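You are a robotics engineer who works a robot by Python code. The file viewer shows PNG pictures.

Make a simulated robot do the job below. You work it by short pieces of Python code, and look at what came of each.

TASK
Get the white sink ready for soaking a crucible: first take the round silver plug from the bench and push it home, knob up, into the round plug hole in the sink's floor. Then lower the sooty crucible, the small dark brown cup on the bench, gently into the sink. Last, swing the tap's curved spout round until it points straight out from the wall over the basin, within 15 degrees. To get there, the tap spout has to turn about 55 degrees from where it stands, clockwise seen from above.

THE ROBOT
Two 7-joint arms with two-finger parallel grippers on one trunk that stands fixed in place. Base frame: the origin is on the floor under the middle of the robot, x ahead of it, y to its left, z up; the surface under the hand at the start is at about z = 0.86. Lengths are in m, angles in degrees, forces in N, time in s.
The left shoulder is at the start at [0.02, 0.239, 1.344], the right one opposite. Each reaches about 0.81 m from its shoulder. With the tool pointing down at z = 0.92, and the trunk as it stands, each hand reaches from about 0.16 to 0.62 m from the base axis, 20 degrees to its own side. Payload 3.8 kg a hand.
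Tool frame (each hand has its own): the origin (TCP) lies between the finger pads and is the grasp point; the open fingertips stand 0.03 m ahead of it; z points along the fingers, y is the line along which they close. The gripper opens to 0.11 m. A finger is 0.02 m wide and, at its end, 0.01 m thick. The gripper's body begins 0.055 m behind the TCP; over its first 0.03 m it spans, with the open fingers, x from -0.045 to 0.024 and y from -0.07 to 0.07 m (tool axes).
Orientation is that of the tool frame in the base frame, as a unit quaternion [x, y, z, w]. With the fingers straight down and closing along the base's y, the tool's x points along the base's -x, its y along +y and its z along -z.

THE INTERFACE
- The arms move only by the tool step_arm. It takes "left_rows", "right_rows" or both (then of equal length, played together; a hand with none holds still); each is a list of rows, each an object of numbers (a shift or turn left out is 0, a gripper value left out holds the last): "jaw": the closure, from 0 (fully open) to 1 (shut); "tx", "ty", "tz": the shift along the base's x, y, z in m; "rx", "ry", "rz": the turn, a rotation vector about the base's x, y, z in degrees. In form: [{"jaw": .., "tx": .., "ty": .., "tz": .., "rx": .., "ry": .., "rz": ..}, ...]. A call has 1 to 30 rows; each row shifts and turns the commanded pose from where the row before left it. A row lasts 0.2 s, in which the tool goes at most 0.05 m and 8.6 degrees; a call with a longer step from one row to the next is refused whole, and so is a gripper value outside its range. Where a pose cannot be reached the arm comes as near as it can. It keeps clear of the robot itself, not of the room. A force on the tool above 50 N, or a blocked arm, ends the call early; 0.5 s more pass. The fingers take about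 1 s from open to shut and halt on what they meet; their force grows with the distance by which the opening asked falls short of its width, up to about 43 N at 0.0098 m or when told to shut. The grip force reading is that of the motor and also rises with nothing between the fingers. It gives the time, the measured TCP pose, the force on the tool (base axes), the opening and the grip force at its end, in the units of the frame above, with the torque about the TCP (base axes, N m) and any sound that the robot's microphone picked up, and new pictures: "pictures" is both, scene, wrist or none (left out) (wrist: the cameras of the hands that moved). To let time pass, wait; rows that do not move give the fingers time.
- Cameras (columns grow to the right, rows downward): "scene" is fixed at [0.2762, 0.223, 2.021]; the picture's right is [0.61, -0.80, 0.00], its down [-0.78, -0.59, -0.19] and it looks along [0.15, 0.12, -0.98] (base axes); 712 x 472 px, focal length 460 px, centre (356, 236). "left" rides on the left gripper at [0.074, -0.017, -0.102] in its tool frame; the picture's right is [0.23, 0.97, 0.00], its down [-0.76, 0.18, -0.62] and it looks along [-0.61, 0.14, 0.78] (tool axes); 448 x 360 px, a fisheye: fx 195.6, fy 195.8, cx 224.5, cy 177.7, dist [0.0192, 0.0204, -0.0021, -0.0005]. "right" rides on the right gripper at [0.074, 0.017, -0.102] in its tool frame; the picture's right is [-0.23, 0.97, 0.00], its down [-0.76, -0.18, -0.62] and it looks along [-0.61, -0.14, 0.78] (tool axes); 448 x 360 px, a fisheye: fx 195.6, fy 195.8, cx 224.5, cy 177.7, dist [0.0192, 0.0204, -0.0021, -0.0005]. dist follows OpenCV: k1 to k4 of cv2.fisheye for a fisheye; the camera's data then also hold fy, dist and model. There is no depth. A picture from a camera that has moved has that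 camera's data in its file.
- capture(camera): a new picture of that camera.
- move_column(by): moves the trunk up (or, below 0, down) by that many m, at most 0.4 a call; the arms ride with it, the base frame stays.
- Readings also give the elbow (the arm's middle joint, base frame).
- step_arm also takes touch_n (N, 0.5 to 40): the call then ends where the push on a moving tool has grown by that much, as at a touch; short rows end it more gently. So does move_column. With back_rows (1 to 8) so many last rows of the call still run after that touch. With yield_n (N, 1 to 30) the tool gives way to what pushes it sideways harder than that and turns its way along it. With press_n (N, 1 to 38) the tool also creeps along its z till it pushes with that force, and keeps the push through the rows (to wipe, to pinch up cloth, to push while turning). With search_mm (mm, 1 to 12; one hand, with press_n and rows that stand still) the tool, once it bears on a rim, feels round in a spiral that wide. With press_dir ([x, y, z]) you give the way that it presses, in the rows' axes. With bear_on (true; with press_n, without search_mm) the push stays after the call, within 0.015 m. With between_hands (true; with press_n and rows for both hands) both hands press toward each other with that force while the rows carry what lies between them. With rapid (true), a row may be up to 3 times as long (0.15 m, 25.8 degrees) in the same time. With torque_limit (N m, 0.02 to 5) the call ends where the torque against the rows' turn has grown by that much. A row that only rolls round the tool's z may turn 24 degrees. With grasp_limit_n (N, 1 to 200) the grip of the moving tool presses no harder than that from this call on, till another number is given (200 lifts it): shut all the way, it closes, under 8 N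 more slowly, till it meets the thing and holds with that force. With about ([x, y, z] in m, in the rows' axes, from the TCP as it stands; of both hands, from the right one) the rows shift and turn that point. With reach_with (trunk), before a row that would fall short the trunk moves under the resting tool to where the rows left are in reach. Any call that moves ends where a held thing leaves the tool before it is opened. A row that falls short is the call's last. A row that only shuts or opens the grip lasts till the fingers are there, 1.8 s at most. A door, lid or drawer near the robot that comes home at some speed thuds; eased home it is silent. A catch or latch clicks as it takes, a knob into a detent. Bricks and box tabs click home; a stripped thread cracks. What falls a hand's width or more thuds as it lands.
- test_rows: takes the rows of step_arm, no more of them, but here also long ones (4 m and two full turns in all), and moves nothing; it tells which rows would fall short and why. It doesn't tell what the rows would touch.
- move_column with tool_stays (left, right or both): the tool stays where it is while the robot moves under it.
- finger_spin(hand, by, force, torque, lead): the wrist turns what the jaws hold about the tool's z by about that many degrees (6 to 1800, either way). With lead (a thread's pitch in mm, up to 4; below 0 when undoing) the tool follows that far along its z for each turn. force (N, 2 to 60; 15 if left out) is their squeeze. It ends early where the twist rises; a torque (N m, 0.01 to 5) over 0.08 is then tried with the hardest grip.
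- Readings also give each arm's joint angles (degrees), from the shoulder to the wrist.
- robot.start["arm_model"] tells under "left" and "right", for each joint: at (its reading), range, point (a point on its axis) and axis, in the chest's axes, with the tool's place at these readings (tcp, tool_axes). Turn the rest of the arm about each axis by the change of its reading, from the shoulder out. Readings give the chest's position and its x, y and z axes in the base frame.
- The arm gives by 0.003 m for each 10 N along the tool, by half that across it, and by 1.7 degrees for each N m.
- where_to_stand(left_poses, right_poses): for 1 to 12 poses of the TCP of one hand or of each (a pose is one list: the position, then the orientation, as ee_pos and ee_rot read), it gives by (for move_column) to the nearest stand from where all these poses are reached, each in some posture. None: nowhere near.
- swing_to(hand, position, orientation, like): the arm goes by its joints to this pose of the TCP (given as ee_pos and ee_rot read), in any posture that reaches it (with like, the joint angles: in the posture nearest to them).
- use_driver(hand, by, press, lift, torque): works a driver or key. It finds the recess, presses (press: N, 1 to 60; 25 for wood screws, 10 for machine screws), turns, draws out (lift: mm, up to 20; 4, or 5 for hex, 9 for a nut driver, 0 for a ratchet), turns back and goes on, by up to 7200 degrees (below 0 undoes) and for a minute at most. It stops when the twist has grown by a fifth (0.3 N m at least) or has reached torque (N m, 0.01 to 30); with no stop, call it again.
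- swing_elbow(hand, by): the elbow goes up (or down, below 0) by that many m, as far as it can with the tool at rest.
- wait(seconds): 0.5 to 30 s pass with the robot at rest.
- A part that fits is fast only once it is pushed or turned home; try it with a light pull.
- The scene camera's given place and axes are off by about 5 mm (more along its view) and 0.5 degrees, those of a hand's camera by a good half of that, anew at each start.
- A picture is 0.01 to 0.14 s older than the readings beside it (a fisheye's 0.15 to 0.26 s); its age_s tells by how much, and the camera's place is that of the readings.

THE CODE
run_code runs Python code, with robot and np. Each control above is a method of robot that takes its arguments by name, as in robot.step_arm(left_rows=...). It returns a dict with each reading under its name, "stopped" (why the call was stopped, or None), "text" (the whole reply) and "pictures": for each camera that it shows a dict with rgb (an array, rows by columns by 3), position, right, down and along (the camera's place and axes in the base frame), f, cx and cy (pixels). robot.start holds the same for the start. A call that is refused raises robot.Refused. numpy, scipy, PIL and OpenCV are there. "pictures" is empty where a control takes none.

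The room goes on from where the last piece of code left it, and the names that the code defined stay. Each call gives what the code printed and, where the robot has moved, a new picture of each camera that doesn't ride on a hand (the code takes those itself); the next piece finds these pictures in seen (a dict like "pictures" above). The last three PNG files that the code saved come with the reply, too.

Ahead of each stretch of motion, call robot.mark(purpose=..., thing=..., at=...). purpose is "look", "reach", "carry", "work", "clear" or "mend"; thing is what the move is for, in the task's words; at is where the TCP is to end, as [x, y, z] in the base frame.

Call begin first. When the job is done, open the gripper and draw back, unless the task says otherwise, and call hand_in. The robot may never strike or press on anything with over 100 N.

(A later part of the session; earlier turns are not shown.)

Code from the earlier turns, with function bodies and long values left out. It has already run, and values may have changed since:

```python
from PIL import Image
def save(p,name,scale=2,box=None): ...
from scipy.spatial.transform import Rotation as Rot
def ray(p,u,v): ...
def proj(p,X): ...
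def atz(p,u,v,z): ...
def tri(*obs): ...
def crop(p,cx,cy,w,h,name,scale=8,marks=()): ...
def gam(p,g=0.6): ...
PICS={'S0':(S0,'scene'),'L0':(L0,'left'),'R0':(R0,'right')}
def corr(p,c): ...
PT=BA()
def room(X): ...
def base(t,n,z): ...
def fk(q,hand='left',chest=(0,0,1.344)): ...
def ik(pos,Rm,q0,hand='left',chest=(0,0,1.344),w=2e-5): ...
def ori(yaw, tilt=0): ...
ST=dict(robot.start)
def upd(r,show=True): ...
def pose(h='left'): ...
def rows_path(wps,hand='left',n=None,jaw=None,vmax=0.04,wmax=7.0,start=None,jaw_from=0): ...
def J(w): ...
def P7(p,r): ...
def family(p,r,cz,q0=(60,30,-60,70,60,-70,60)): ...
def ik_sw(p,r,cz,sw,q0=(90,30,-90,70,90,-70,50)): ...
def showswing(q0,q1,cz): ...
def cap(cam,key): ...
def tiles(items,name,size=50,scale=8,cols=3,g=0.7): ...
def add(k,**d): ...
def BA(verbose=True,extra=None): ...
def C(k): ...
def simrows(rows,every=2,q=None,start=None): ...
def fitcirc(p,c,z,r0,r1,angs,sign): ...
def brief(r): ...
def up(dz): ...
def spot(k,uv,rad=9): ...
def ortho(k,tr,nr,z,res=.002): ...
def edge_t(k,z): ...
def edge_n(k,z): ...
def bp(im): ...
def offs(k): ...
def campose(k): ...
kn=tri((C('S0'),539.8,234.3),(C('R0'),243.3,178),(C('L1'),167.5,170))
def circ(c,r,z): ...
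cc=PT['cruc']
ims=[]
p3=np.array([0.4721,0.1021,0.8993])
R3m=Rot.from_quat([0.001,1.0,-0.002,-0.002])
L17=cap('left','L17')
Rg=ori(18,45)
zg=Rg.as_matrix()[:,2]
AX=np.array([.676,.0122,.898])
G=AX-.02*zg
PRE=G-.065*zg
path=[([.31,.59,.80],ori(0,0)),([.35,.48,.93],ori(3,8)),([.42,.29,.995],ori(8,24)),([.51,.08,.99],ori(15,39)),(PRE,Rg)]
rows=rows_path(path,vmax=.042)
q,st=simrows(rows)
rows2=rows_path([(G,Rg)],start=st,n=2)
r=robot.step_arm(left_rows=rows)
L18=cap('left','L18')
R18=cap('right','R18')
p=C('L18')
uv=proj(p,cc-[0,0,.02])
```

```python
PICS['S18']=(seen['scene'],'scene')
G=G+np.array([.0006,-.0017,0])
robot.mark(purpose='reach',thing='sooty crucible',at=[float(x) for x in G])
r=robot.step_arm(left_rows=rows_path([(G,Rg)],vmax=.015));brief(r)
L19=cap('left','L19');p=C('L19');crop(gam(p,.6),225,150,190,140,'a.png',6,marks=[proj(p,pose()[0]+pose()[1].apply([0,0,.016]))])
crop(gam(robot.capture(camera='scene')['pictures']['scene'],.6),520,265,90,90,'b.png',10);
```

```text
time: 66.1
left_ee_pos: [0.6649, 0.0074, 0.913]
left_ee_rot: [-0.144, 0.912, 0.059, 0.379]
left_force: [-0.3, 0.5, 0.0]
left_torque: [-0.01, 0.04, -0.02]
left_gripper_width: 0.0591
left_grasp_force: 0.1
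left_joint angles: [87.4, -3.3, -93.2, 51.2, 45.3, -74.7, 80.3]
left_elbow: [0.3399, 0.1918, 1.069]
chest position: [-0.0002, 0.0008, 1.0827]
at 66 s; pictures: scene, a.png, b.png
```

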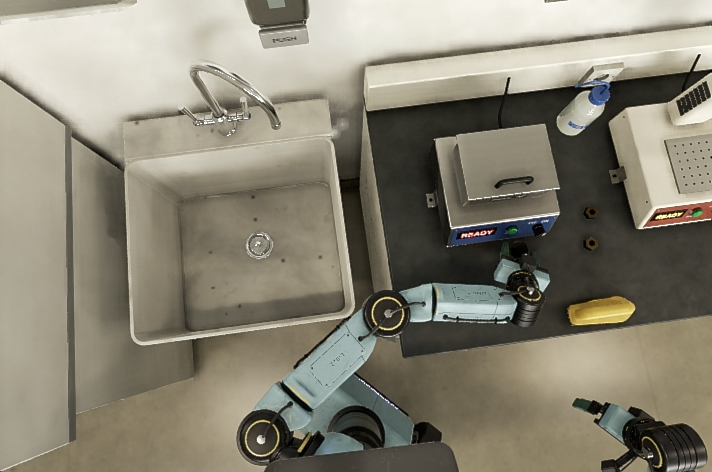

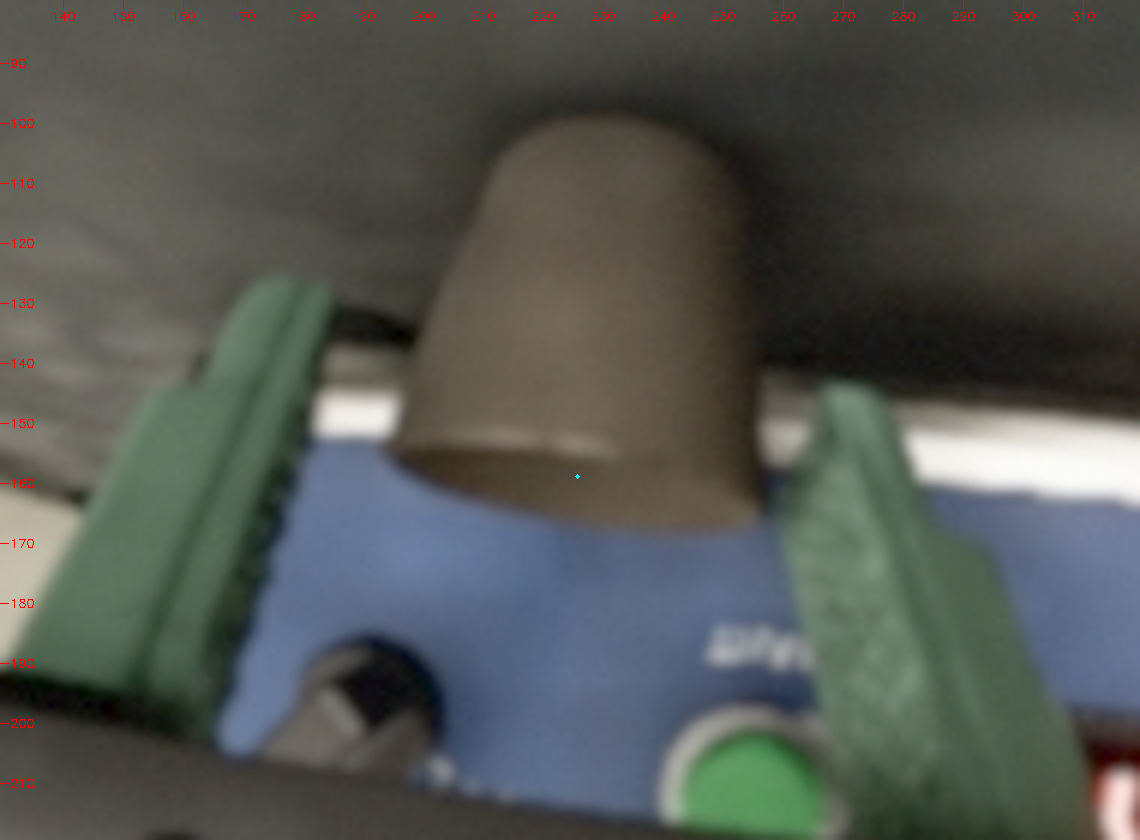

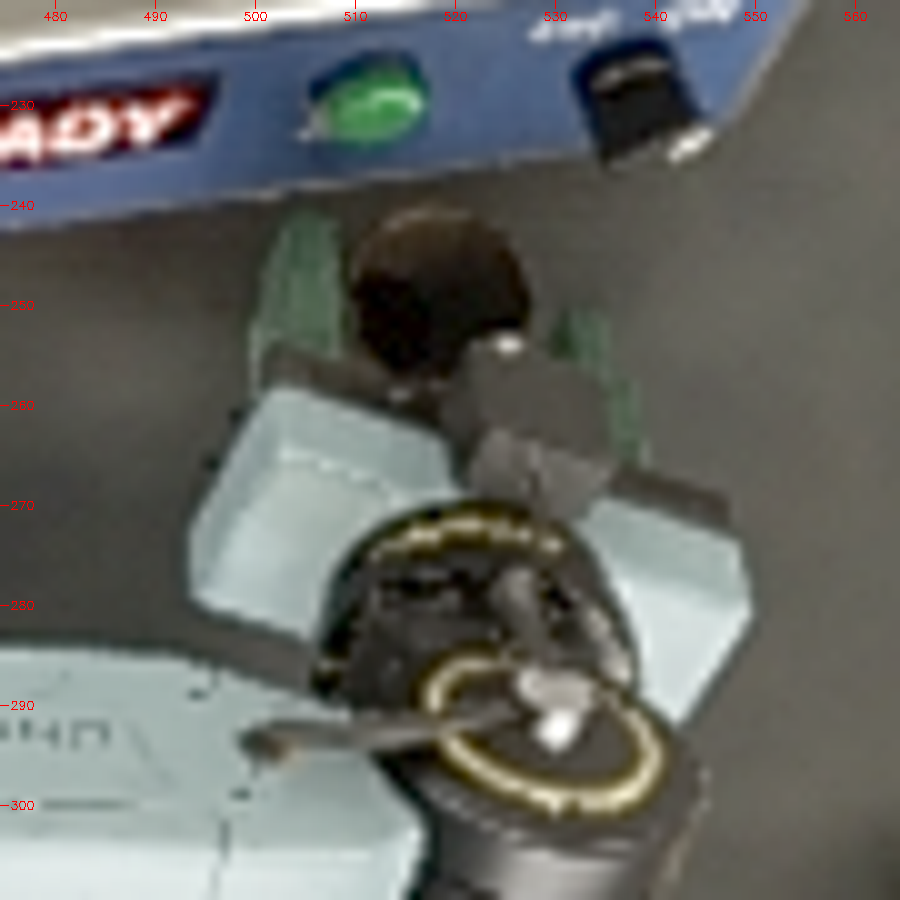

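```python
r=robot.step_arm(left_rows=[dict(jaw=1)],grasp_limit_n=12);brief(r)
L20=cap('left','L20');crop(gam(L20,.6),225,150,190,140,'a.png',5)
ZG=ST['left_ee_pos'][2]
def carry(t,n,yaw,zend=.607):
    Rp=ori(yaw,45);zp=Rp.as_matrix()[:,2];E=base(t,n,0)-.019*zp;E[2]=zend
    p0=pose()[0]
    path=[(p0+[-.012,-.008,.03],Rg),([.60,0,.985],Rg),([.50,.14,1.0],ori(14,45)),([.43,.32,1.0],ori(4,45)),(np.r_[E[:2]+[.005,-.03],.93],ori(yaw*.6,45)),(np.r_[E[:2],.8],Rp),(E,Rp)]
    print('wrist',room(E-.19*zp),'cam',room(E+Rp.apply([.074,-.017,-.102])))
    return path,E,Rp
for a in[(-.09,.62,-30),(-.09,.66,-25)]:
    path,E,Rp=carry(*a);rows=rows_path(path,vmax=.042);simrows(rows);print(len(rows),robot.test_rows(left_rows=rows)['text'])
```

```text
time: 67.4
left_ee_pos: [0.6642, 0.0066, 0.9112]
left_ee_rot: [-0.143, 0.912, 0.059, 0.379]
left_force: [0.8, -0.5, 0.3]
left_mean force: [0.08, -0.08, 0.04]
left_torque: [0.0, -0.01, -0.01]
left_gripper_width: 0.0471
left_grasp_force: 9.8
left_joint angles: [87.4, -3.3, -93.2, 51.4, 45.3, -74.8, 80.4]
left_elbow: [0.3397, 0.1891, 1.0674]
chest position: [-0.0002, 0.0007, 1.0827]
wrist [-0.2327  0.5818  0.7414] cam [-0.2188  0.5679  0.6268]
0 [0.465 0.468 0.924] [ 89.  -4. -93.  52.  46. -76.  80.] 0.0 elbow [0.106 0.374 1.073]
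2 [0.436 0.435 0.977] [ 94.   2. -90.  68.  49. -87.  85.] 0.0 elbow [0.087 0.397 1.103]
4 [0.375 0.417 0.994] [ 95.  12. -89.  89.  50. -95.  92.] 0.0 elbow [0.046 0.435 1.113]
6 [0.285 0.442 1.   ] [ 96.  29. -88. 111.  52. -97.  93.] 0.0 elbow [-0.037  0.483  1.115]
8 [0.206 0.471 1.   ] [ 96.  45. -87. 125.  53. -94.  88.] 0.0 elbow [-0.128  0.505  1.11 ]
10 [0.131 0.505 1.   ] [ 96.  64. -86. 133.  55. -85.  77.] 0.0 elbow [-0.232  0.497  1.102]
12 [0.058 0.539 0.999] [ 96.  83. -85. 136.  61. -71.  59.] 0.0 elbow [-0.331  0.455  1.092]
14 [-0.024  0.573  0.973] [ 94. 102. -88. 131.  75. -53.  26.] 0.0 elbow [-0.409  0.384  1.081]
16 [-0.078  0.599  0.93 ] [ 94. 109. -96. 121.  94. -44.  -9.] 0.0 elbow [-0.432  0.352  1.075]
18 [-0.098  0.613  0.855] [  95.  107. -110.  111.  108.  -35.  -36.] 0.0 elbow [-0.426  0.36   1.067]
20 [-0.103  0.617  0.77 ] [ 100.  100. -131.  100.  129.  -26.  -64.] 0.0 elbow [-0.404  0.39   1.057]
22 [-0.103  0.617  0.689] [ -7.  85. -38.  90. 164. -19. -99.] 0.0003 elbow [-0.369  0.422  1.036]
24 [-0.103  0.617  0.621] [  -1.   73.  -42.   77.  156.  -22. -100.] 0.0 elbow [-0.355  0.411  0.968]
25 [-0.103  0.617  0.607] [   0.   70.  -43.   74.  155.  -23. -101.] 0.0 elbow [-0.35   0.409  0.955]
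26 left hand would fall short: row 23, 24, 25, 26 (row 23: joint 3, 5 at its end (1 is at the shoulder); short by 0.026 m and 0.0 degrees; another posture of the arm reaches the last pose; with reach_with the robot looks for a place from which the rows are in reach)
wrist [-0.2289  0.6095  0.7414] cam [-0.2138  0.5969  0.6268]
0 [0.465 0.468 0.925] [ 89.  -4. -93.  52.  46. -76.  80.] 0.0 elbow [0.106 0.374 1.073]
2 [0.435 0.434 0.978] [ 94.   2. -90.  69.  49. -87.  85.] 0.0 elbow [0.087 0.397 1.104]
4 [0.372 0.417 0.994] [ 95.  12. -89.  90.  50. -95.  92.] 0.0 elbow [0.043 0.437 1.113]
6 [0.28  0.444 1.   ] [ 96.  30. -88. 112.  52. -97.  93.] 0.0 elbow [-0.042  0.485  1.115]
8 [0.2   0.472 1.   ] [ 96.  46. -87. 126.  53. -93.  88.] 0.0 elbow [-0.135  0.505  1.11 ]
10 [0.123 0.506 1.   ] [ 96.  66. -85. 134.  55. -84.  76.] 0.0 elbow [-0.242  0.495  1.102]
12 [0.051 0.547 0.998] [ 96.  84. -85. 135.  62. -70.  56.] 0.0 elbow [-0.338  0.451  1.091]
14 [-0.024  0.599  0.973] [ 94. 100. -88. 126.  75. -53.  25.] 0.0 elbow [-0.402  0.394  1.082]
16 [-0.076  0.637  0.933] [ 93. 104. -95. 114.  93. -43.  -7.] 0.0 elbow [-0.418  0.373  1.077]
18 [-0.097  0.651  0.861] [  92.  103. -107.  104.  109.  -34.  -33.] 0.0 elbow [-0.412  0.381  1.072]
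20 [-0.103  0.655  0.773] [  94.   95. -125.   94.  136.  -24.  -64.] 0.0 elbow [-0.386  0.41   1.065]
22 [-0.103  0.655  0.691] [ 22.  84. -65.  83. 164. -19. -94.] 0.0002 elbow [-0.356  0.432  1.03 ]
24 [-0.103  0.655  0.621] [  14.   72.  -58.   70.  164.  -22. -101.] 0.0 elbow [-0.335  0.427  0.968]
25 [-0.103  0.655  0.607] [  14.   70.  -57.   67.  164.  -23. -103.] 0.0 elbow [-0.328  0.425  0.955]
26 every row is in reach
at 67 s; pictures: scene, a.png
```

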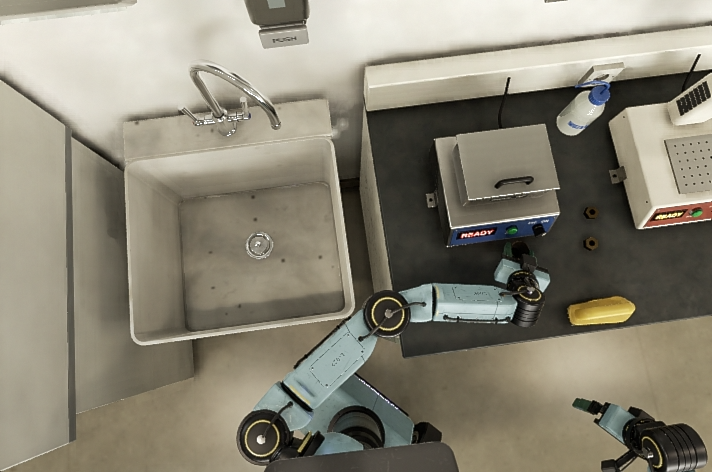

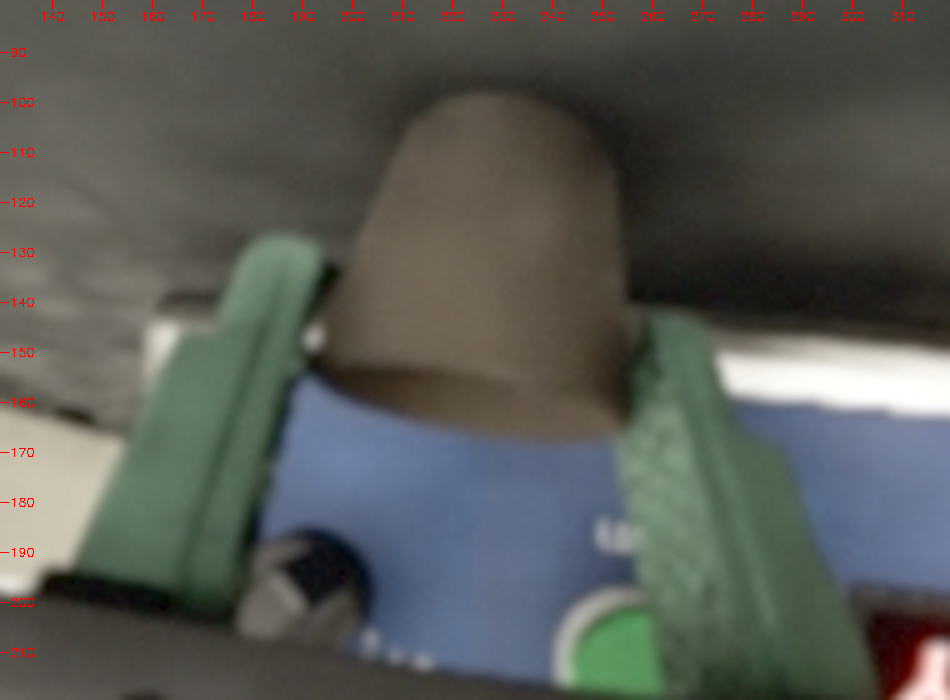

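```python
def carry(t,n,yaw,zend=.607):
    Rp=ori(yaw,45);zp=Rp.as_matrix()[:,2];E=base(t,n,0)-.019*zp;E[2]=zend
    p0=pose()[0];e=room(E)
    path=[(p0+[-.012,-.008,.03],Rg),([.60,0,.985],Rg),(base(.27,.44,1.0),ori(18+(yaw-18)*.15,45)),(base(.08,.56,1.0),ori(18+(yaw-18)*.4,45)),(base((e[0]+.08)/2-.03,(e[1]+.56)/2+.04,.93),ori(18+(yaw-18)*.7,45)),(base(e[0]+.02,e[1]-.005,.78),Rp),(E,Rp)]
    print('wrist',room(E-.19*zp),'cam',room(E+Rp.apply([.074,-.017,-.102])))
    return path,E,Rp
for a in[(-.15,.75,60),(-.23,.77,75),(-.35,.72,90)]:
    path,E,Rp=carry(*a);rows=rows_path(path,vmax=.042);simrows(rows,3);print(len(rows),robot.test_rows(left_rows=rows[:30])['text'])
```

```text
wrist [-0.1118  0.6073  0.7414] cam [-0.0979  0.6212  0.6268]
0 [0.465 0.468 0.924] [ 89.  -4. -93.  52.  46. -76.  80.] 0.0 elbow [0.106 0.374 1.073]
3 [0.41  0.416 0.989] [ 95.   5. -89.  78.  50. -93.  90.] 0.0 elbow [0.074 0.41  1.11 ]
6 [0.279 0.436 1.   ] [  96.   25.  -88.  109.   53. -105.  101.] 0.0 elbow [-0.019  0.475  1.116]
9 [0.171 0.494 1.   ] [  96.   45.  -87.  124.   54. -106.  101.] 0.0 elbow [-0.128  0.505  1.111]
12 [0.071 0.568 1.   ] [ 96.  66. -87. 127.  52. -99.  92.] 0.0 elbow [-0.243  0.495  1.102]
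15 [-0.022  0.653  0.964] [ 93.  81. -90. 121.  47. -87.  84.] 0.0 elbow [-0.32   0.462  1.086]
18 [-0.089  0.708  0.892] [ 86.  85. -95. 110.  40. -74.  87.] 0.0 elbow [-0.34   0.449  1.075]
21 [-0.128  0.733  0.771] [  74.   79. -103.   96.   32.  -63.  104.] 0.0 elbow [-0.315  0.463  1.051]
24 [-0.144  0.738  0.65 ] [  60.   67. -107.   77.   24.  -49.  119.] 0.0 elbow [-0.268  0.475  1.   ]
26 [-0.147  0.737  0.607] [  55.   61. -108.   69.   22.  -45.  124.] 0.0 elbow [-0.246  0.474  0.973]
27 every row is in reach
wrist [-0.1561  0.642   0.7414] cam [-0.1463  0.6591  0.6268]
0 [0.465 0.468 0.925] [ 89.  -4. -93.  52.  46. -76.  80.] 0.0 elbow [0.106 0.374 1.073]
3 [0.408 0.416 0.989] [ 95.   5. -89.  78.  50. -93.  90.] 0.0 elbow [0.074 0.41  1.111]
6 [0.276 0.437 1.   ] [  96.   25.  -88.  108.   53. -106.  102.] 0.0 elbow [-0.017  0.474  1.115]
9 [0.169 0.498 1.   ] [  96.   44.  -87.  122.   54. -108.  103.] 0.0 elbow [-0.121  0.504  1.111]
12 [0.065 0.571 0.999] [  96.   64.  -87.  126.   52. -104.   97.] 0.0 elbow [-0.233  0.497  1.102]
15 [-0.035  0.65   0.97 ] [ 93.  80. -90. 121.  47. -93.  89.] 0.0 elbow [-0.315  0.465  1.088]
18 [-0.12   0.711  0.914] [ 88.  87. -94. 110.  43. -82.  89.] 0.0 elbow [-0.348  0.444  1.079]
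21 [-0.193  0.749  0.811] [  78.   84. -102.   94.   38.  -68.  102.] 0.0 elbow [-0.339  0.449  1.064]
24 [-0.218  0.757  0.694] [  66.   74. -108.   77.   35.  -54.  116.] 0.0 elbow [-0.296  0.469  1.026]
27 [-0.223  0.758  0.607] [  54.   61. -109.   58.   34.  -43.  124.] 0.0 elbow [-0.248  0.473  0.97 ]
28 every row is in reach
wrist [-0.2455  0.6155  0.7414] cam [-0.2405  0.6345  0.6268]
0 [0.465 0.468 0.924] [ 89.  -4. -93.  52.  46. -76.  80.] 0.0 elbow [0.106 0.374 1.073]
3 [0.41  0.416 0.989] [ 95.   5. -89.  77.  50. -93.  90.] 0.0 elbow [0.075 0.409 1.11 ]
6 [0.279 0.436 1.   ] [  96.   23.  -88.  107.   53. -107.  104.] 0.0 elbow [-0.01   0.471  1.115]
9 [0.174 0.497 1.   ] [  96.   41.  -87.  119.   54. -111.  106.] 0.0 elbow [-0.107  0.502  1.111]
12 [0.069 0.566 1.   ] [  96.   60.  -87.  124.   53. -109.  102.] 0.0 elbow [-0.213  0.501  1.104]
15 [-0.041  0.625  0.978] [  94.   79.  -89.  124.   49. -102.   97.] 0.0 elbow [-0.309  0.468  1.09 ]
18 [-0.148  0.671  0.936] [ 90.  92. -93. 119.  44. -91.  94.] 0.0 elbow [-0.37   0.425  1.081]
21 [-0.254  0.696  0.869] [  85.   99. -100.  109.   40.  -79.  100.] 0.0 elbow [-0.399  0.396  1.079]
24 [-0.322  0.706  0.772] [  78.   94. -111.   94.   38.  -67.  115.] 0.0 elbow [-0.382  0.414  1.071]
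27 [-0.339  0.71   0.653] [  63.   78. -120.   74.   38.  -49.  133.] 0.0 elbow [-0.322  0.456  1.028]
29 [-0.34   0.71   0.607] [  56.   70. -121.   64.   39.  -43.  138.] 0.0 elbow [-0.291  0.464  0.995]
30 every row is in reach
at 67 s; pictures: scene
```

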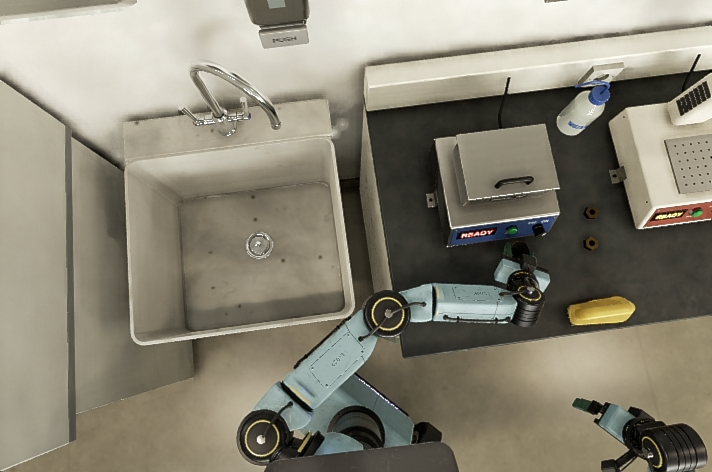

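```python
path,E,Rp=carry(-.15,.745,60,.625)
robot.mark(purpose='carry',thing='sooty crucible',at=[float(E[0]),float(E[1]),.605])
p0=pose()[0]
r=robot.step_arm(left_rows=rows_path([(p0+[-.003,-.002,.012],None),(p0+[-.024,-.012,.046],None)],vmax=.02));brief(r)
L21=cap('left','L21');Image.fromarray(np.hstack([crop(gam(p,.6),225,140,130,110,None,5) for p in (L20,L21)])).save('a.png')
```

```text
wrist [-0.1118  0.6023  0.7594] cam [-0.0979  0.6162  0.6448]
time: 68.8
left_ee_pos: [0.64, -0.0046, 0.9589]
left_ee_rot: [-0.143, 0.912, 0.059, 0.38]
left_force: [-0.4, 0.5, -0.6]
left_torque: [-0.01, 0.01, 0.02]
left_gripper_width: 0.0471
left_grasp_force: 10.1
left_joint angles: [92.2, -1.7, -92.1, 59.4, 48.2, -81.6, 82.7]
left_elbow: [0.34, 0.1996, 1.0966]
chest position: [-0.0002, -0.0008, 1.0838]
at 69 s; pictures: scene, a.png
```

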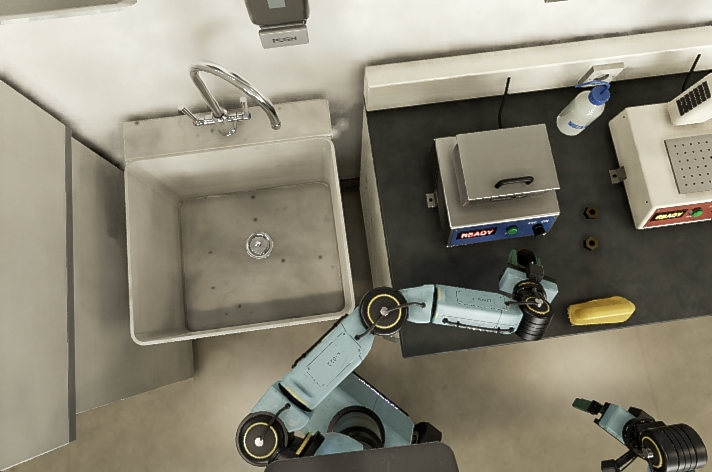

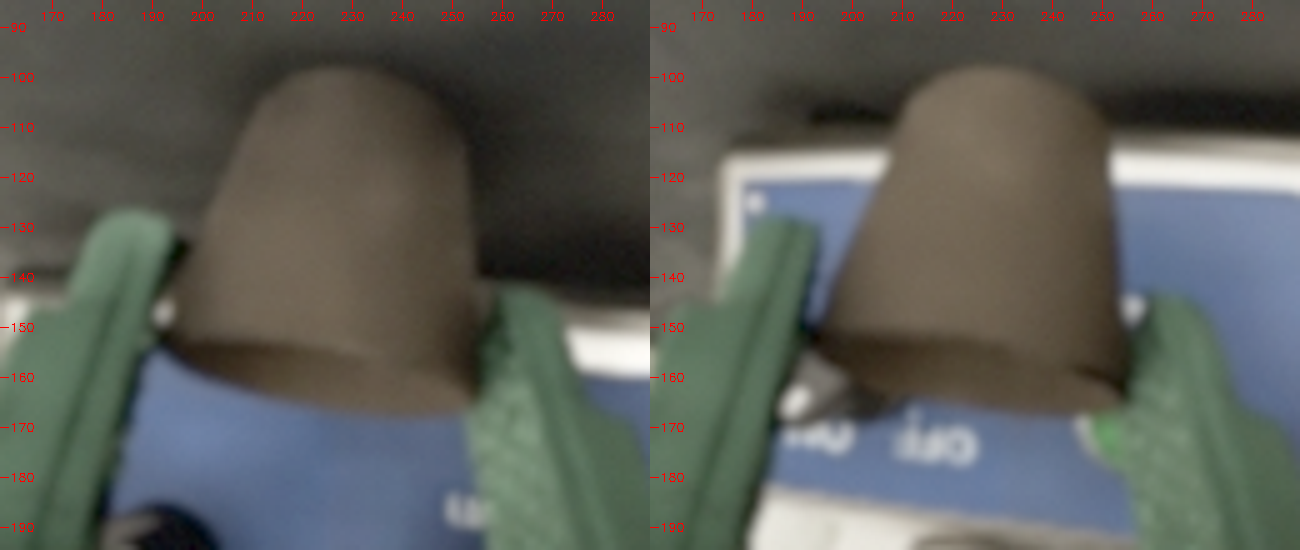

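```python
rows=rows_path(path[1:],vmax=.038);print(len(rows));t=robot.test_rows(left_rows=rows)['text'];print(t)
if t.startswith('every'):
    r=robot.step_arm(left_rows=rows);brief(r);print(room(np.array(ST['left_elbow'])))
    L22=cap('left','L22');save(L22,'l.png',2.5)
```

```text
28
every row is in reach
time: 74.8
left_ee_pos: [0.4139, 0.6203, 0.6225]
left_ee_rot: [-0.464, 0.8, 0.193, 0.329]
left_force: [0.1, -0.6, -0.2]
left_torque: [-0.01, 0.01, 0.02]
left_gripper_width: 0.0471
left_grasp_force: 9.6
left_joint angles: [60.0, 63.7, -112.7, 73.5, 22.9, -47.1, 124.8]
left_elbow: [0.1597, 0.5149, 0.99]
chest position: [-0.0003, 0.0006, 1.0845]
[-0.2512  0.477   0.99  ]
at 75 s; pictures: scene, l.png
```

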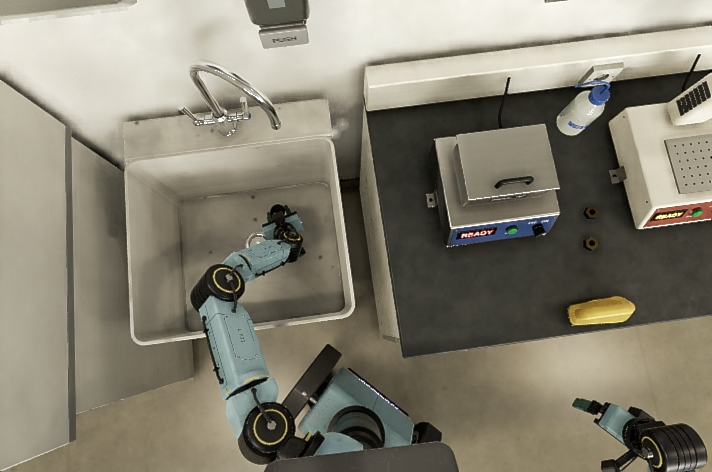

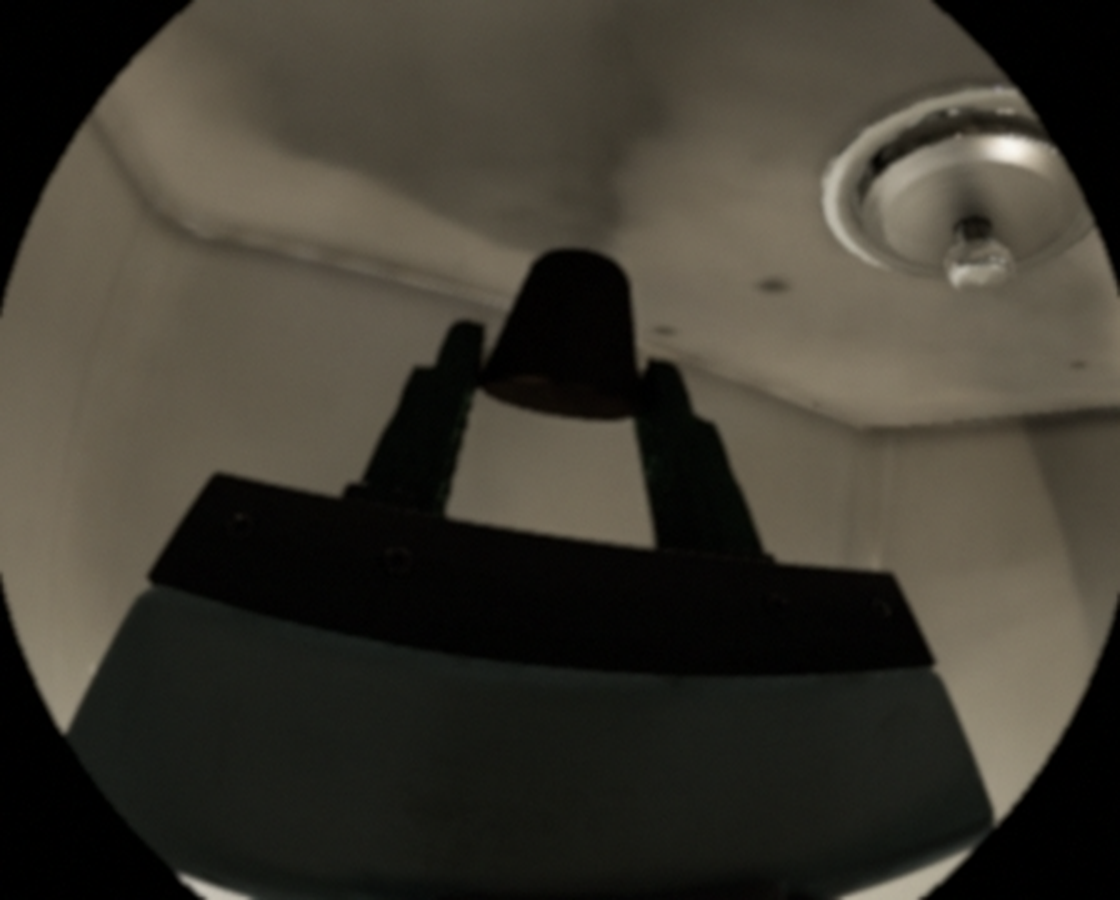

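```python
r=robot.step_arm(left_rows=[dict(tz=-.004)]*2+[dict(tz=-.003)]+[dict(tz=-.0015)]*12,touch_n=2);brief(r)
L23=cap('left','L23');Image.fromarray(np.hstack([crop(gam(p,.6),225,140,130,110,None,5) for p in (L20,L23)])).save('a.png')
crop(gam(L23,.7),380,90,136,110,'b.png',8);
```

```text
time: 77.8
left_ee_pos: [0.4135, 0.6204, 0.6023]
left_ee_rot: [-0.464, 0.8, 0.193, 0.329]
left_force: [0.8, 0.1, 1.0]
left_torque: [-0.02, -0.01, 0.0]
left_gripper_width: 0.0471
left_grasp_force: 9.5
left_joint angles: [56.7, 60.5, -112.0, 68.5, 22.1, -44.9, 126.7]
left_elbow: [0.1662, 0.507, 0.9773]
chest position: [-0.0003, 0.0004, 1.0845]
stopped in row 12 (left hand): the force on the tool changed by as much as was asked; the commanded pose now lies on the row's line, as far along as the tool got
at 78 s; pictures: scene, a.png, b.png
```

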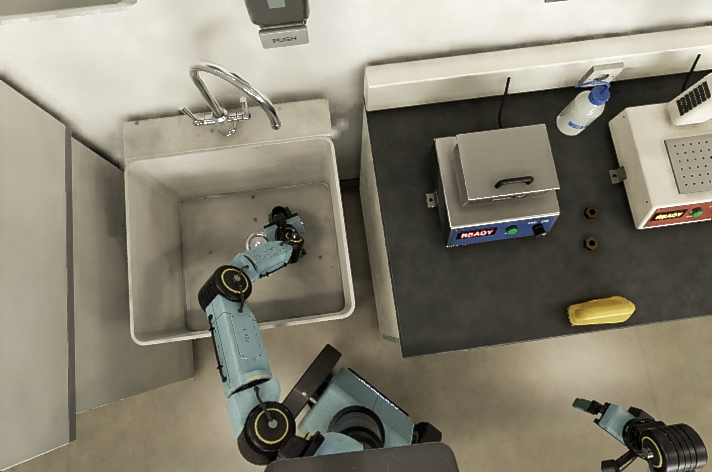

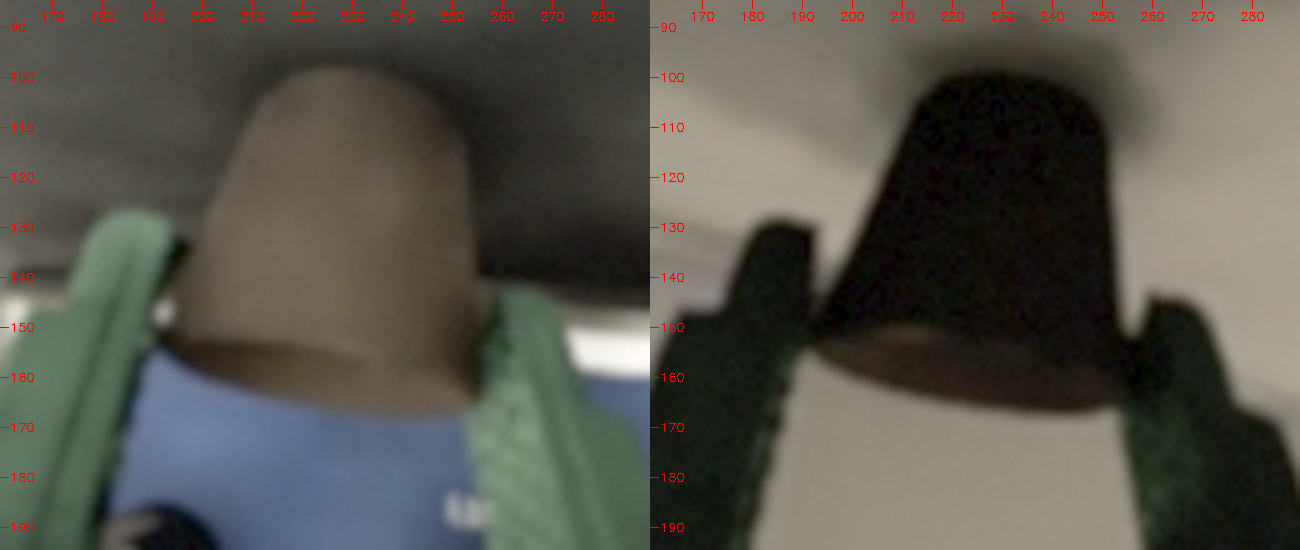

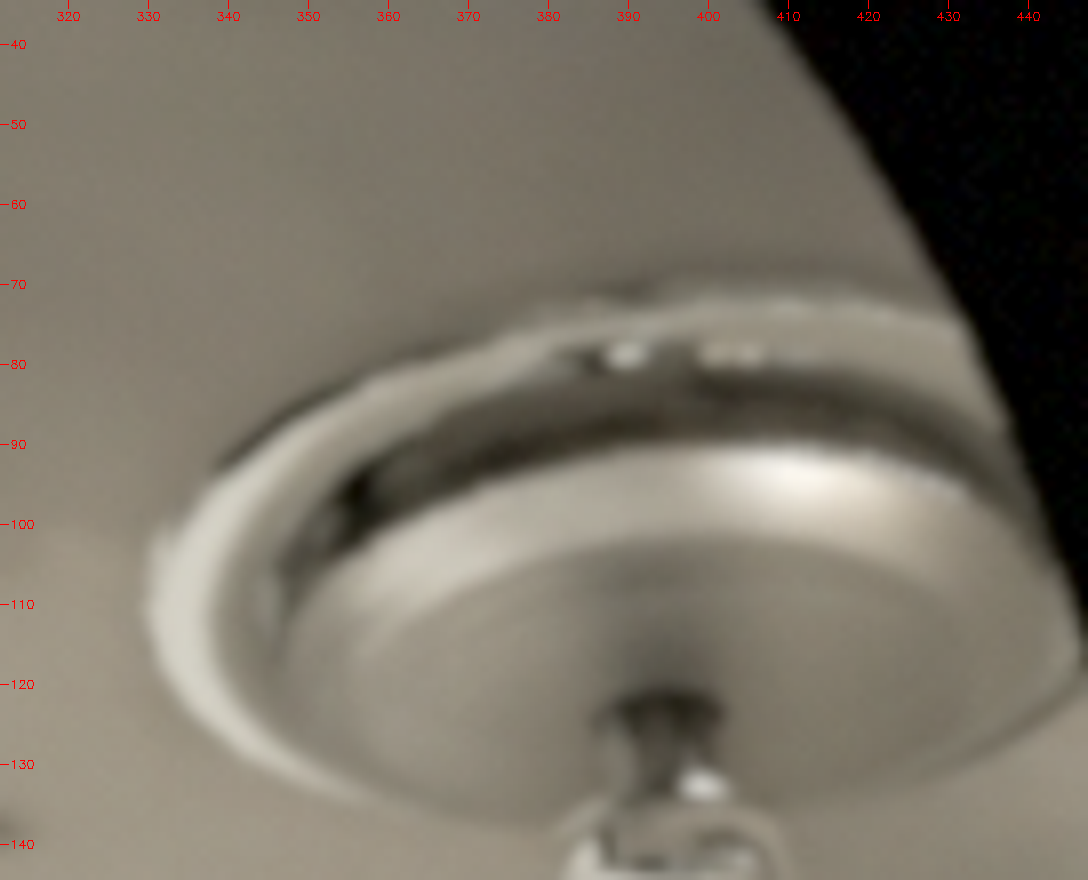

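```python
for k in('L17','L22','L23'):
    print(k,{n:proj(C(k),PT[n]).round(1) for n in('sp1','sp2','sp3','sp5','sp7')})
c0=[.3013,.6260]
ims=[]
for k in('L22','L23'):
    p=C(k);mk=list(proj(p,circ(c0,.045,.554)))+list(proj(p,circ(c0,.0345,.556)))+[proj(p,[*c0,z]) for z in(.555,.56,.565,.57,.575,.58)]
    ims.append(crop(gam(p,.7),350,110 if k=='L23' else 90,196,125,None,6,marks=mk+[proj(p,PT[n]) for n in('sp2','sp5','sp7')]))
Image.fromarray(np.vstack(ims)).save('a.png')
tiles([('S2','hole'),('S18','hole')],'b.png',40,16,2,1)
```

```text
L17 {'sp1': array([158.6,  98.5]), 'sp2': array([264.2, 152.2]), 'sp3': array([104.3, 142.8]), 'sp5': array([338.1,  47.2]), 'sp7': array([283.8, 185.2])}
L22 {'sp1': array([440.2, -35.4]), 'sp2': array([310.6, 123.5]), 'sp3': array([ 112.1, -233.7]), 'sp5': array([431.9, 154.7]), 'sp7': array([266.4, 138.4])}
L23 {'sp1': array([465.6,  -8.7]), 'sp2': array([310.3, 141.4]), 'sp3': array([  67.4, -236.7]), 'sp5': array([433.3, 169.9]), 'sp7': array([265. , 152.4])}
at 78 s; pictures: a.png, b.png
```

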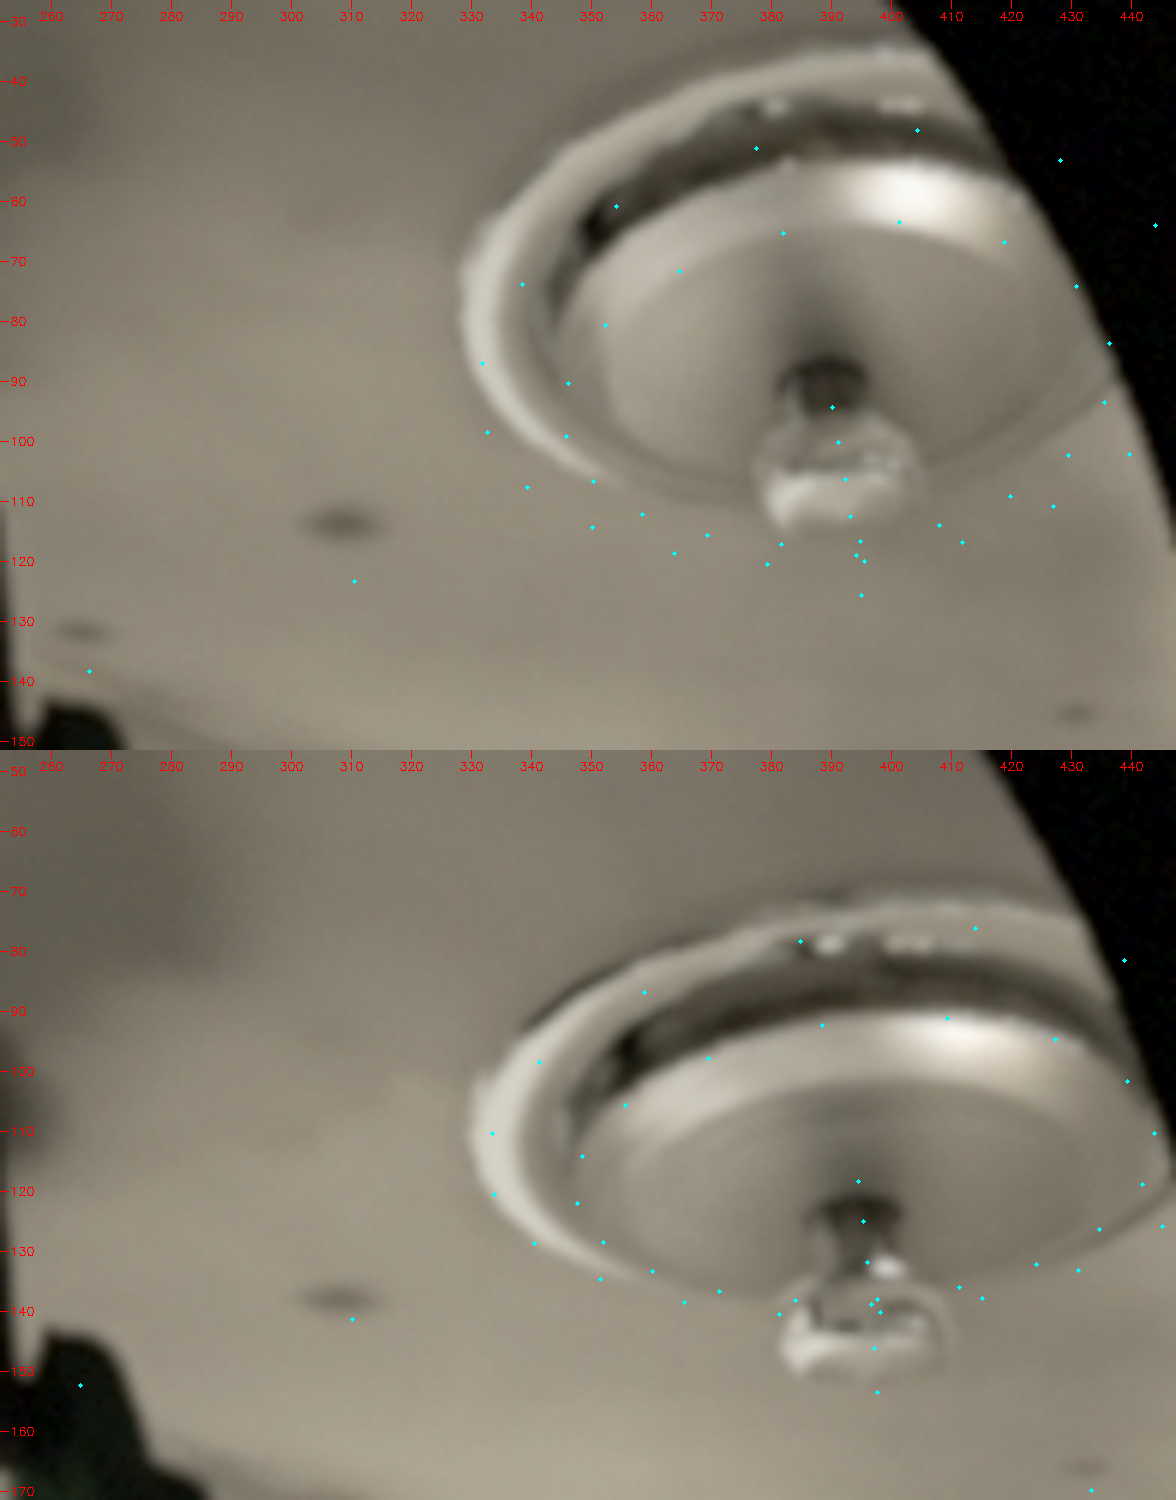

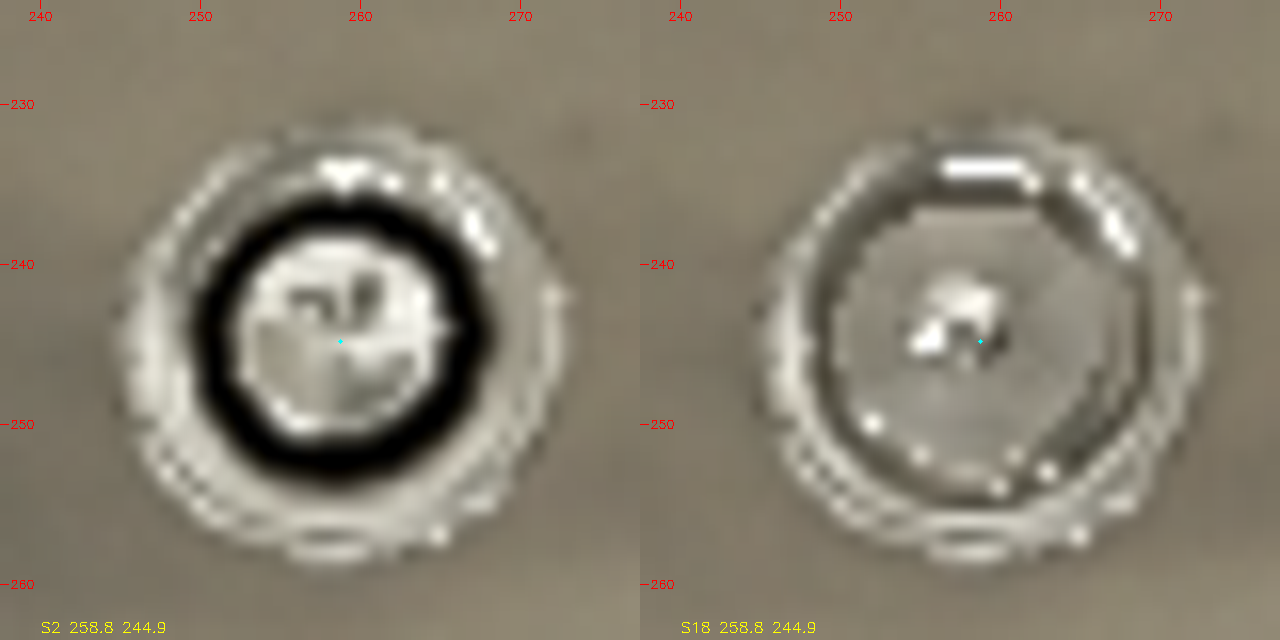

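```python
TA=PT['tapcollar'].copy();TP=PT['tip'].copy();u=TP-TA;u[2]=0;RS=np.linalg.norm(u);u/=RS;nrm=np.cross(u,[0,0,1])
a0=np.degrees(np.arctan2(u[1],u[0]))%360;print('spout heading',a0,'radius',RS)
def onplane(k,uv):
    o,d=ray(C(k),*uv);X=o+d*((TA-o)@nrm)/(d@nrm);return round(float((X-TA)@u),4),round(float(X[2]),4)
print('S0',[onplane('S0',uv) for uv in[(218.3,113),(206,94),(195,77),(193,68),(200,64.5),(220,70.5),(245,86),(262,100),(272,113),(275.7,125)]])
print('L0',[onplane('L0',uv) for uv in[(288.5,199.5),(291,206),(293.5,214),(297,222),(355,191),(370,213),(376,232),(371,249)]])
print('L1',[onplane('L1',uv) for uv in[(411.7,180.5),(420,190),(430,200),(440,209)]])
wl=atz(C('S2'),327,97.5,.86)-atz(C('S2'),122.5,122,.86);print('wall dir',np.degrees(np.arctan2(wl[1],wl[0])))
wl=atz(C('S2'),700,317,.86)-atz(C('S2'),403,357.3,.86);print('bench dir',np.degrees(np.arctan2(wl[1],wl[0])))
Rs=ori(85,60);zs=Rs.as_matrix()[:,2];SP=np.r_[TP[:2],1.098];GS=SP-.008*zs;PS=GS-.065*zs
p0,R0_=pose();zp=R0_.as_matrix()[:,2]
pathS=[(p0-.05*zp+[0,0,.01],Rp),(base(-.13,.685,.78),Rp),(base(-.10,.70,.95),ori(68,50)),(base(-.05,.735,1.08),ori(80,57)),(PS,Rs)]
rows=rows_path(pathS,vmax=.04);q,st=simrows(rows);print(robot.test_rows(left_rows=rows)['text'])
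def arc(p,R,deg,n,axis):
    v=np.minimum(1,np.minimum(np.arange(n)+1,n-np.arange(n))/3.);A=np.r_[0,np.cumsum(v)]/v.sum()*deg;c=np.r_[axis[:2],p[2]]
    P=[c+Rot.from_euler('z',a,degrees=True).apply(p-c) for a in A]
    return [dict(tx=float(P[i+1][0]-P[i][0]),ty=float(P[i+1][1]-P[i][1]),rz=float(A[i+1]-A[i])) for i in range(n)]
r2=rows_path([(GS,Rs)],start=st,n=2)+arc(GS,Rs,225-a0,9,TA);simrows(r2,q=q,start=st);print(len(rows+r2),robot.test_rows(left_rows=rows+r2)['text'])
```

```text
spout heading 278.56808452042253 radius 0.19650453572562027
S0 [(0.0016, 0.9356), (-0.0003, 1.0311), (-0.0018, 1.1045), (0.0115, 1.1507), (0.0433, 1.1886), (0.0974, 1.2103), (0.1508, 1.1978), (0.1838, 1.1715), (0.1987, 1.129), (0.1962, 1.0681)]
L0 [(0.1968, 1.0687), (0.196, 1.0868), (0.1961, 1.1077), (0.1941, 1.1272), (0.0008, 1.0329), (-0.0028, 1.1071), (0.013, 1.1604), (0.0515, 1.1983)]
L1 [(0.1959, 1.0677), (0.197, 1.1067), (0.1892, 1.1444), (0.175, 1.1766)]
wall dir -45.087317156589634
bench dir -45.326079938553946
0 [-0.144  0.721  0.612] [  58.   63. -112.   73.   21.  -48.  127.] 0.0 elbow [-0.249  0.476  0.983]
2 [-0.135  0.694  0.665] [  63.   71. -111.   90.   21.  -58.  124.] 0.0 elbow [-0.285  0.472  1.016]
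4 [-0.132  0.687  0.742] [  71.   80. -107.  103.   26.  -65.  114.] 0.0 elbow [-0.321  0.459  1.048]
6 [-0.126  0.685  0.818] [  78.   85. -102.  111.   32.  -75.  106.] 0.0 elbow [-0.341  0.447  1.066]
8 [-0.113  0.692  0.894] [ 85.  84. -96. 113.  37. -87. 101.] 0.0 elbow [-0.337  0.451  1.076]
10 [-0.095  0.703  0.967] [ 92.  80. -91. 110.  40. -98.  96.] 0.0 elbow [-0.315  0.465  1.086]
12 [-0.068  0.72   1.036] [  98.   70.  -89.  101.   39. -108.   93.] 0.0 elbow [-0.267  0.486  1.104]
14 [-0.042  0.746  1.103] [ 104.   59.  -89.   85.   35. -113.   88.] 0.0 elbow [-0.21   0.499  1.131]
16 [-0.033  0.766  1.134] [ 107.   53.  -90.   74.   33. -112.   84.] 0.0 elbow [-0.178  0.5    1.147]
every row is in reach
0 [-0.051  0.788  1.118] [ 105.   55.  -90.   71.   32. -107.   83.] 0.0 elbow [-0.186  0.501  1.139]
2 [-0.075  0.802  1.102] [ 104.   59.  -91.   73.   32. -102.   82.] 0.0 elbow [-0.21   0.499  1.13 ]
4 [-0.107  0.771  1.102] [105.  74. -89.  94.  34. -98.  77.] 0.0 elbow [-0.288  0.477  1.116]
6 [-0.154  0.744  1.102] [108.  90. -87. 108.  40. -86.  65.] 0.0 elbow [-0.364  0.43   1.094]
8 [-0.207  0.73   1.102] [110. 104. -85. 110.  53. -70.  43.] 0.0 elbow [-0.415  0.375  1.069]
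10 [-0.234  0.728  1.102] [112. 109. -84. 107.  63. -64.  29.] 0.0 elbow [-0.429  0.354  1.059]
28 every row is in reach
at 78 s; pictures: scene
```

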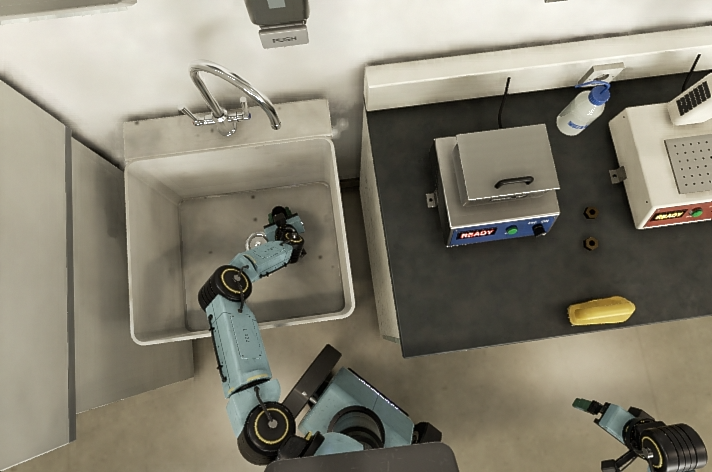

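```python
ims=[];A=[];B=[]
for k in('S2','L0','R0','L1','L2','L5'):
    p=C(k);an=np.arange(0,360,10) if k!='L5' else np.arange(100,290,5)
    o=fitcirc(p,PT['hole'],.5524,.026,.037,an,1)[0];i=fitcirc(p,PT['hole'],.5524,.015,.027,an,-1)[0]
    d=PT['hole']-p['position'];s=d[:2]/-d[2]
    print(k,'outer',o,'inner',i,'diff',i[:2]-o[:2],'slope',s,'height of inner over outer',round(float((i[:2]-o[:2])@s/(s@s)),4))
    h=room(PT['hole']);im,_,_=ortho(k,(h[0]-.06,h[0]+.0599),(h[1]-.06,h[1]+.0599),.5524,.0003);ims.append(im[::-1].clip(0,255).astype(np.uint8))
for k in('L17','S18','L6'):
    im,_,_=ortho(k,(h[0]-.06,h[0]+.0599),(h[1]-.06,h[1]+.0599),.5524,.0003);ims.append(im[::-1].clip(0,255).astype(np.uint8))
Image.fromarray(np.vstack([np.hstack(ims[i:i+3]) for i in(0,3,6)])).save('a.png')
L24=cap('left','L24');crop(gam(L24,.6),388,108,120,90,'b.png',10);
```

```text
S2 outer [0.3012 0.6261 0.0306] inner [0.3016 0.6271 0.0209] diff [0.0004 0.001 ] slope [0.018  0.2723] height of inner over outer 0.0037
L0 outer [0.3013 0.6265 0.0302] inner [0.301  0.6266 0.0214] diff [-0.0003  0.0001] slope [0.0188 0.2353] height of inner over outer 0.0004
R0 outer [0.3008 0.6264 0.0305] inner [0.3006 0.6275 0.0212] diff [-0.0002  0.0011] slope [-0.0564  0.7077] height of inner over outer 0.0016
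L1 outer [0.302  0.6271 0.031 ] inner [0.3018 0.6271 0.0203] diff [-0.0002  0.    ] slope [-0.1199  0.671 ] height of inner over outer 0.0001
L2 outer [0.3002 0.6277 0.0301] inner [0.3001 0.6282 0.0212] diff [-0.0001  0.0004] slope [-0.1751  0.9843] height of inner over outer 0.0004
L5 outer [0.3006 0.6258 0.0305] inner [0.3014 0.6261 0.0209] diff [0.0007 0.0003] slope [0.3003 0.0752] height of inner over outer 0.0025
at 78 s; pictures: a.png, b.png
```

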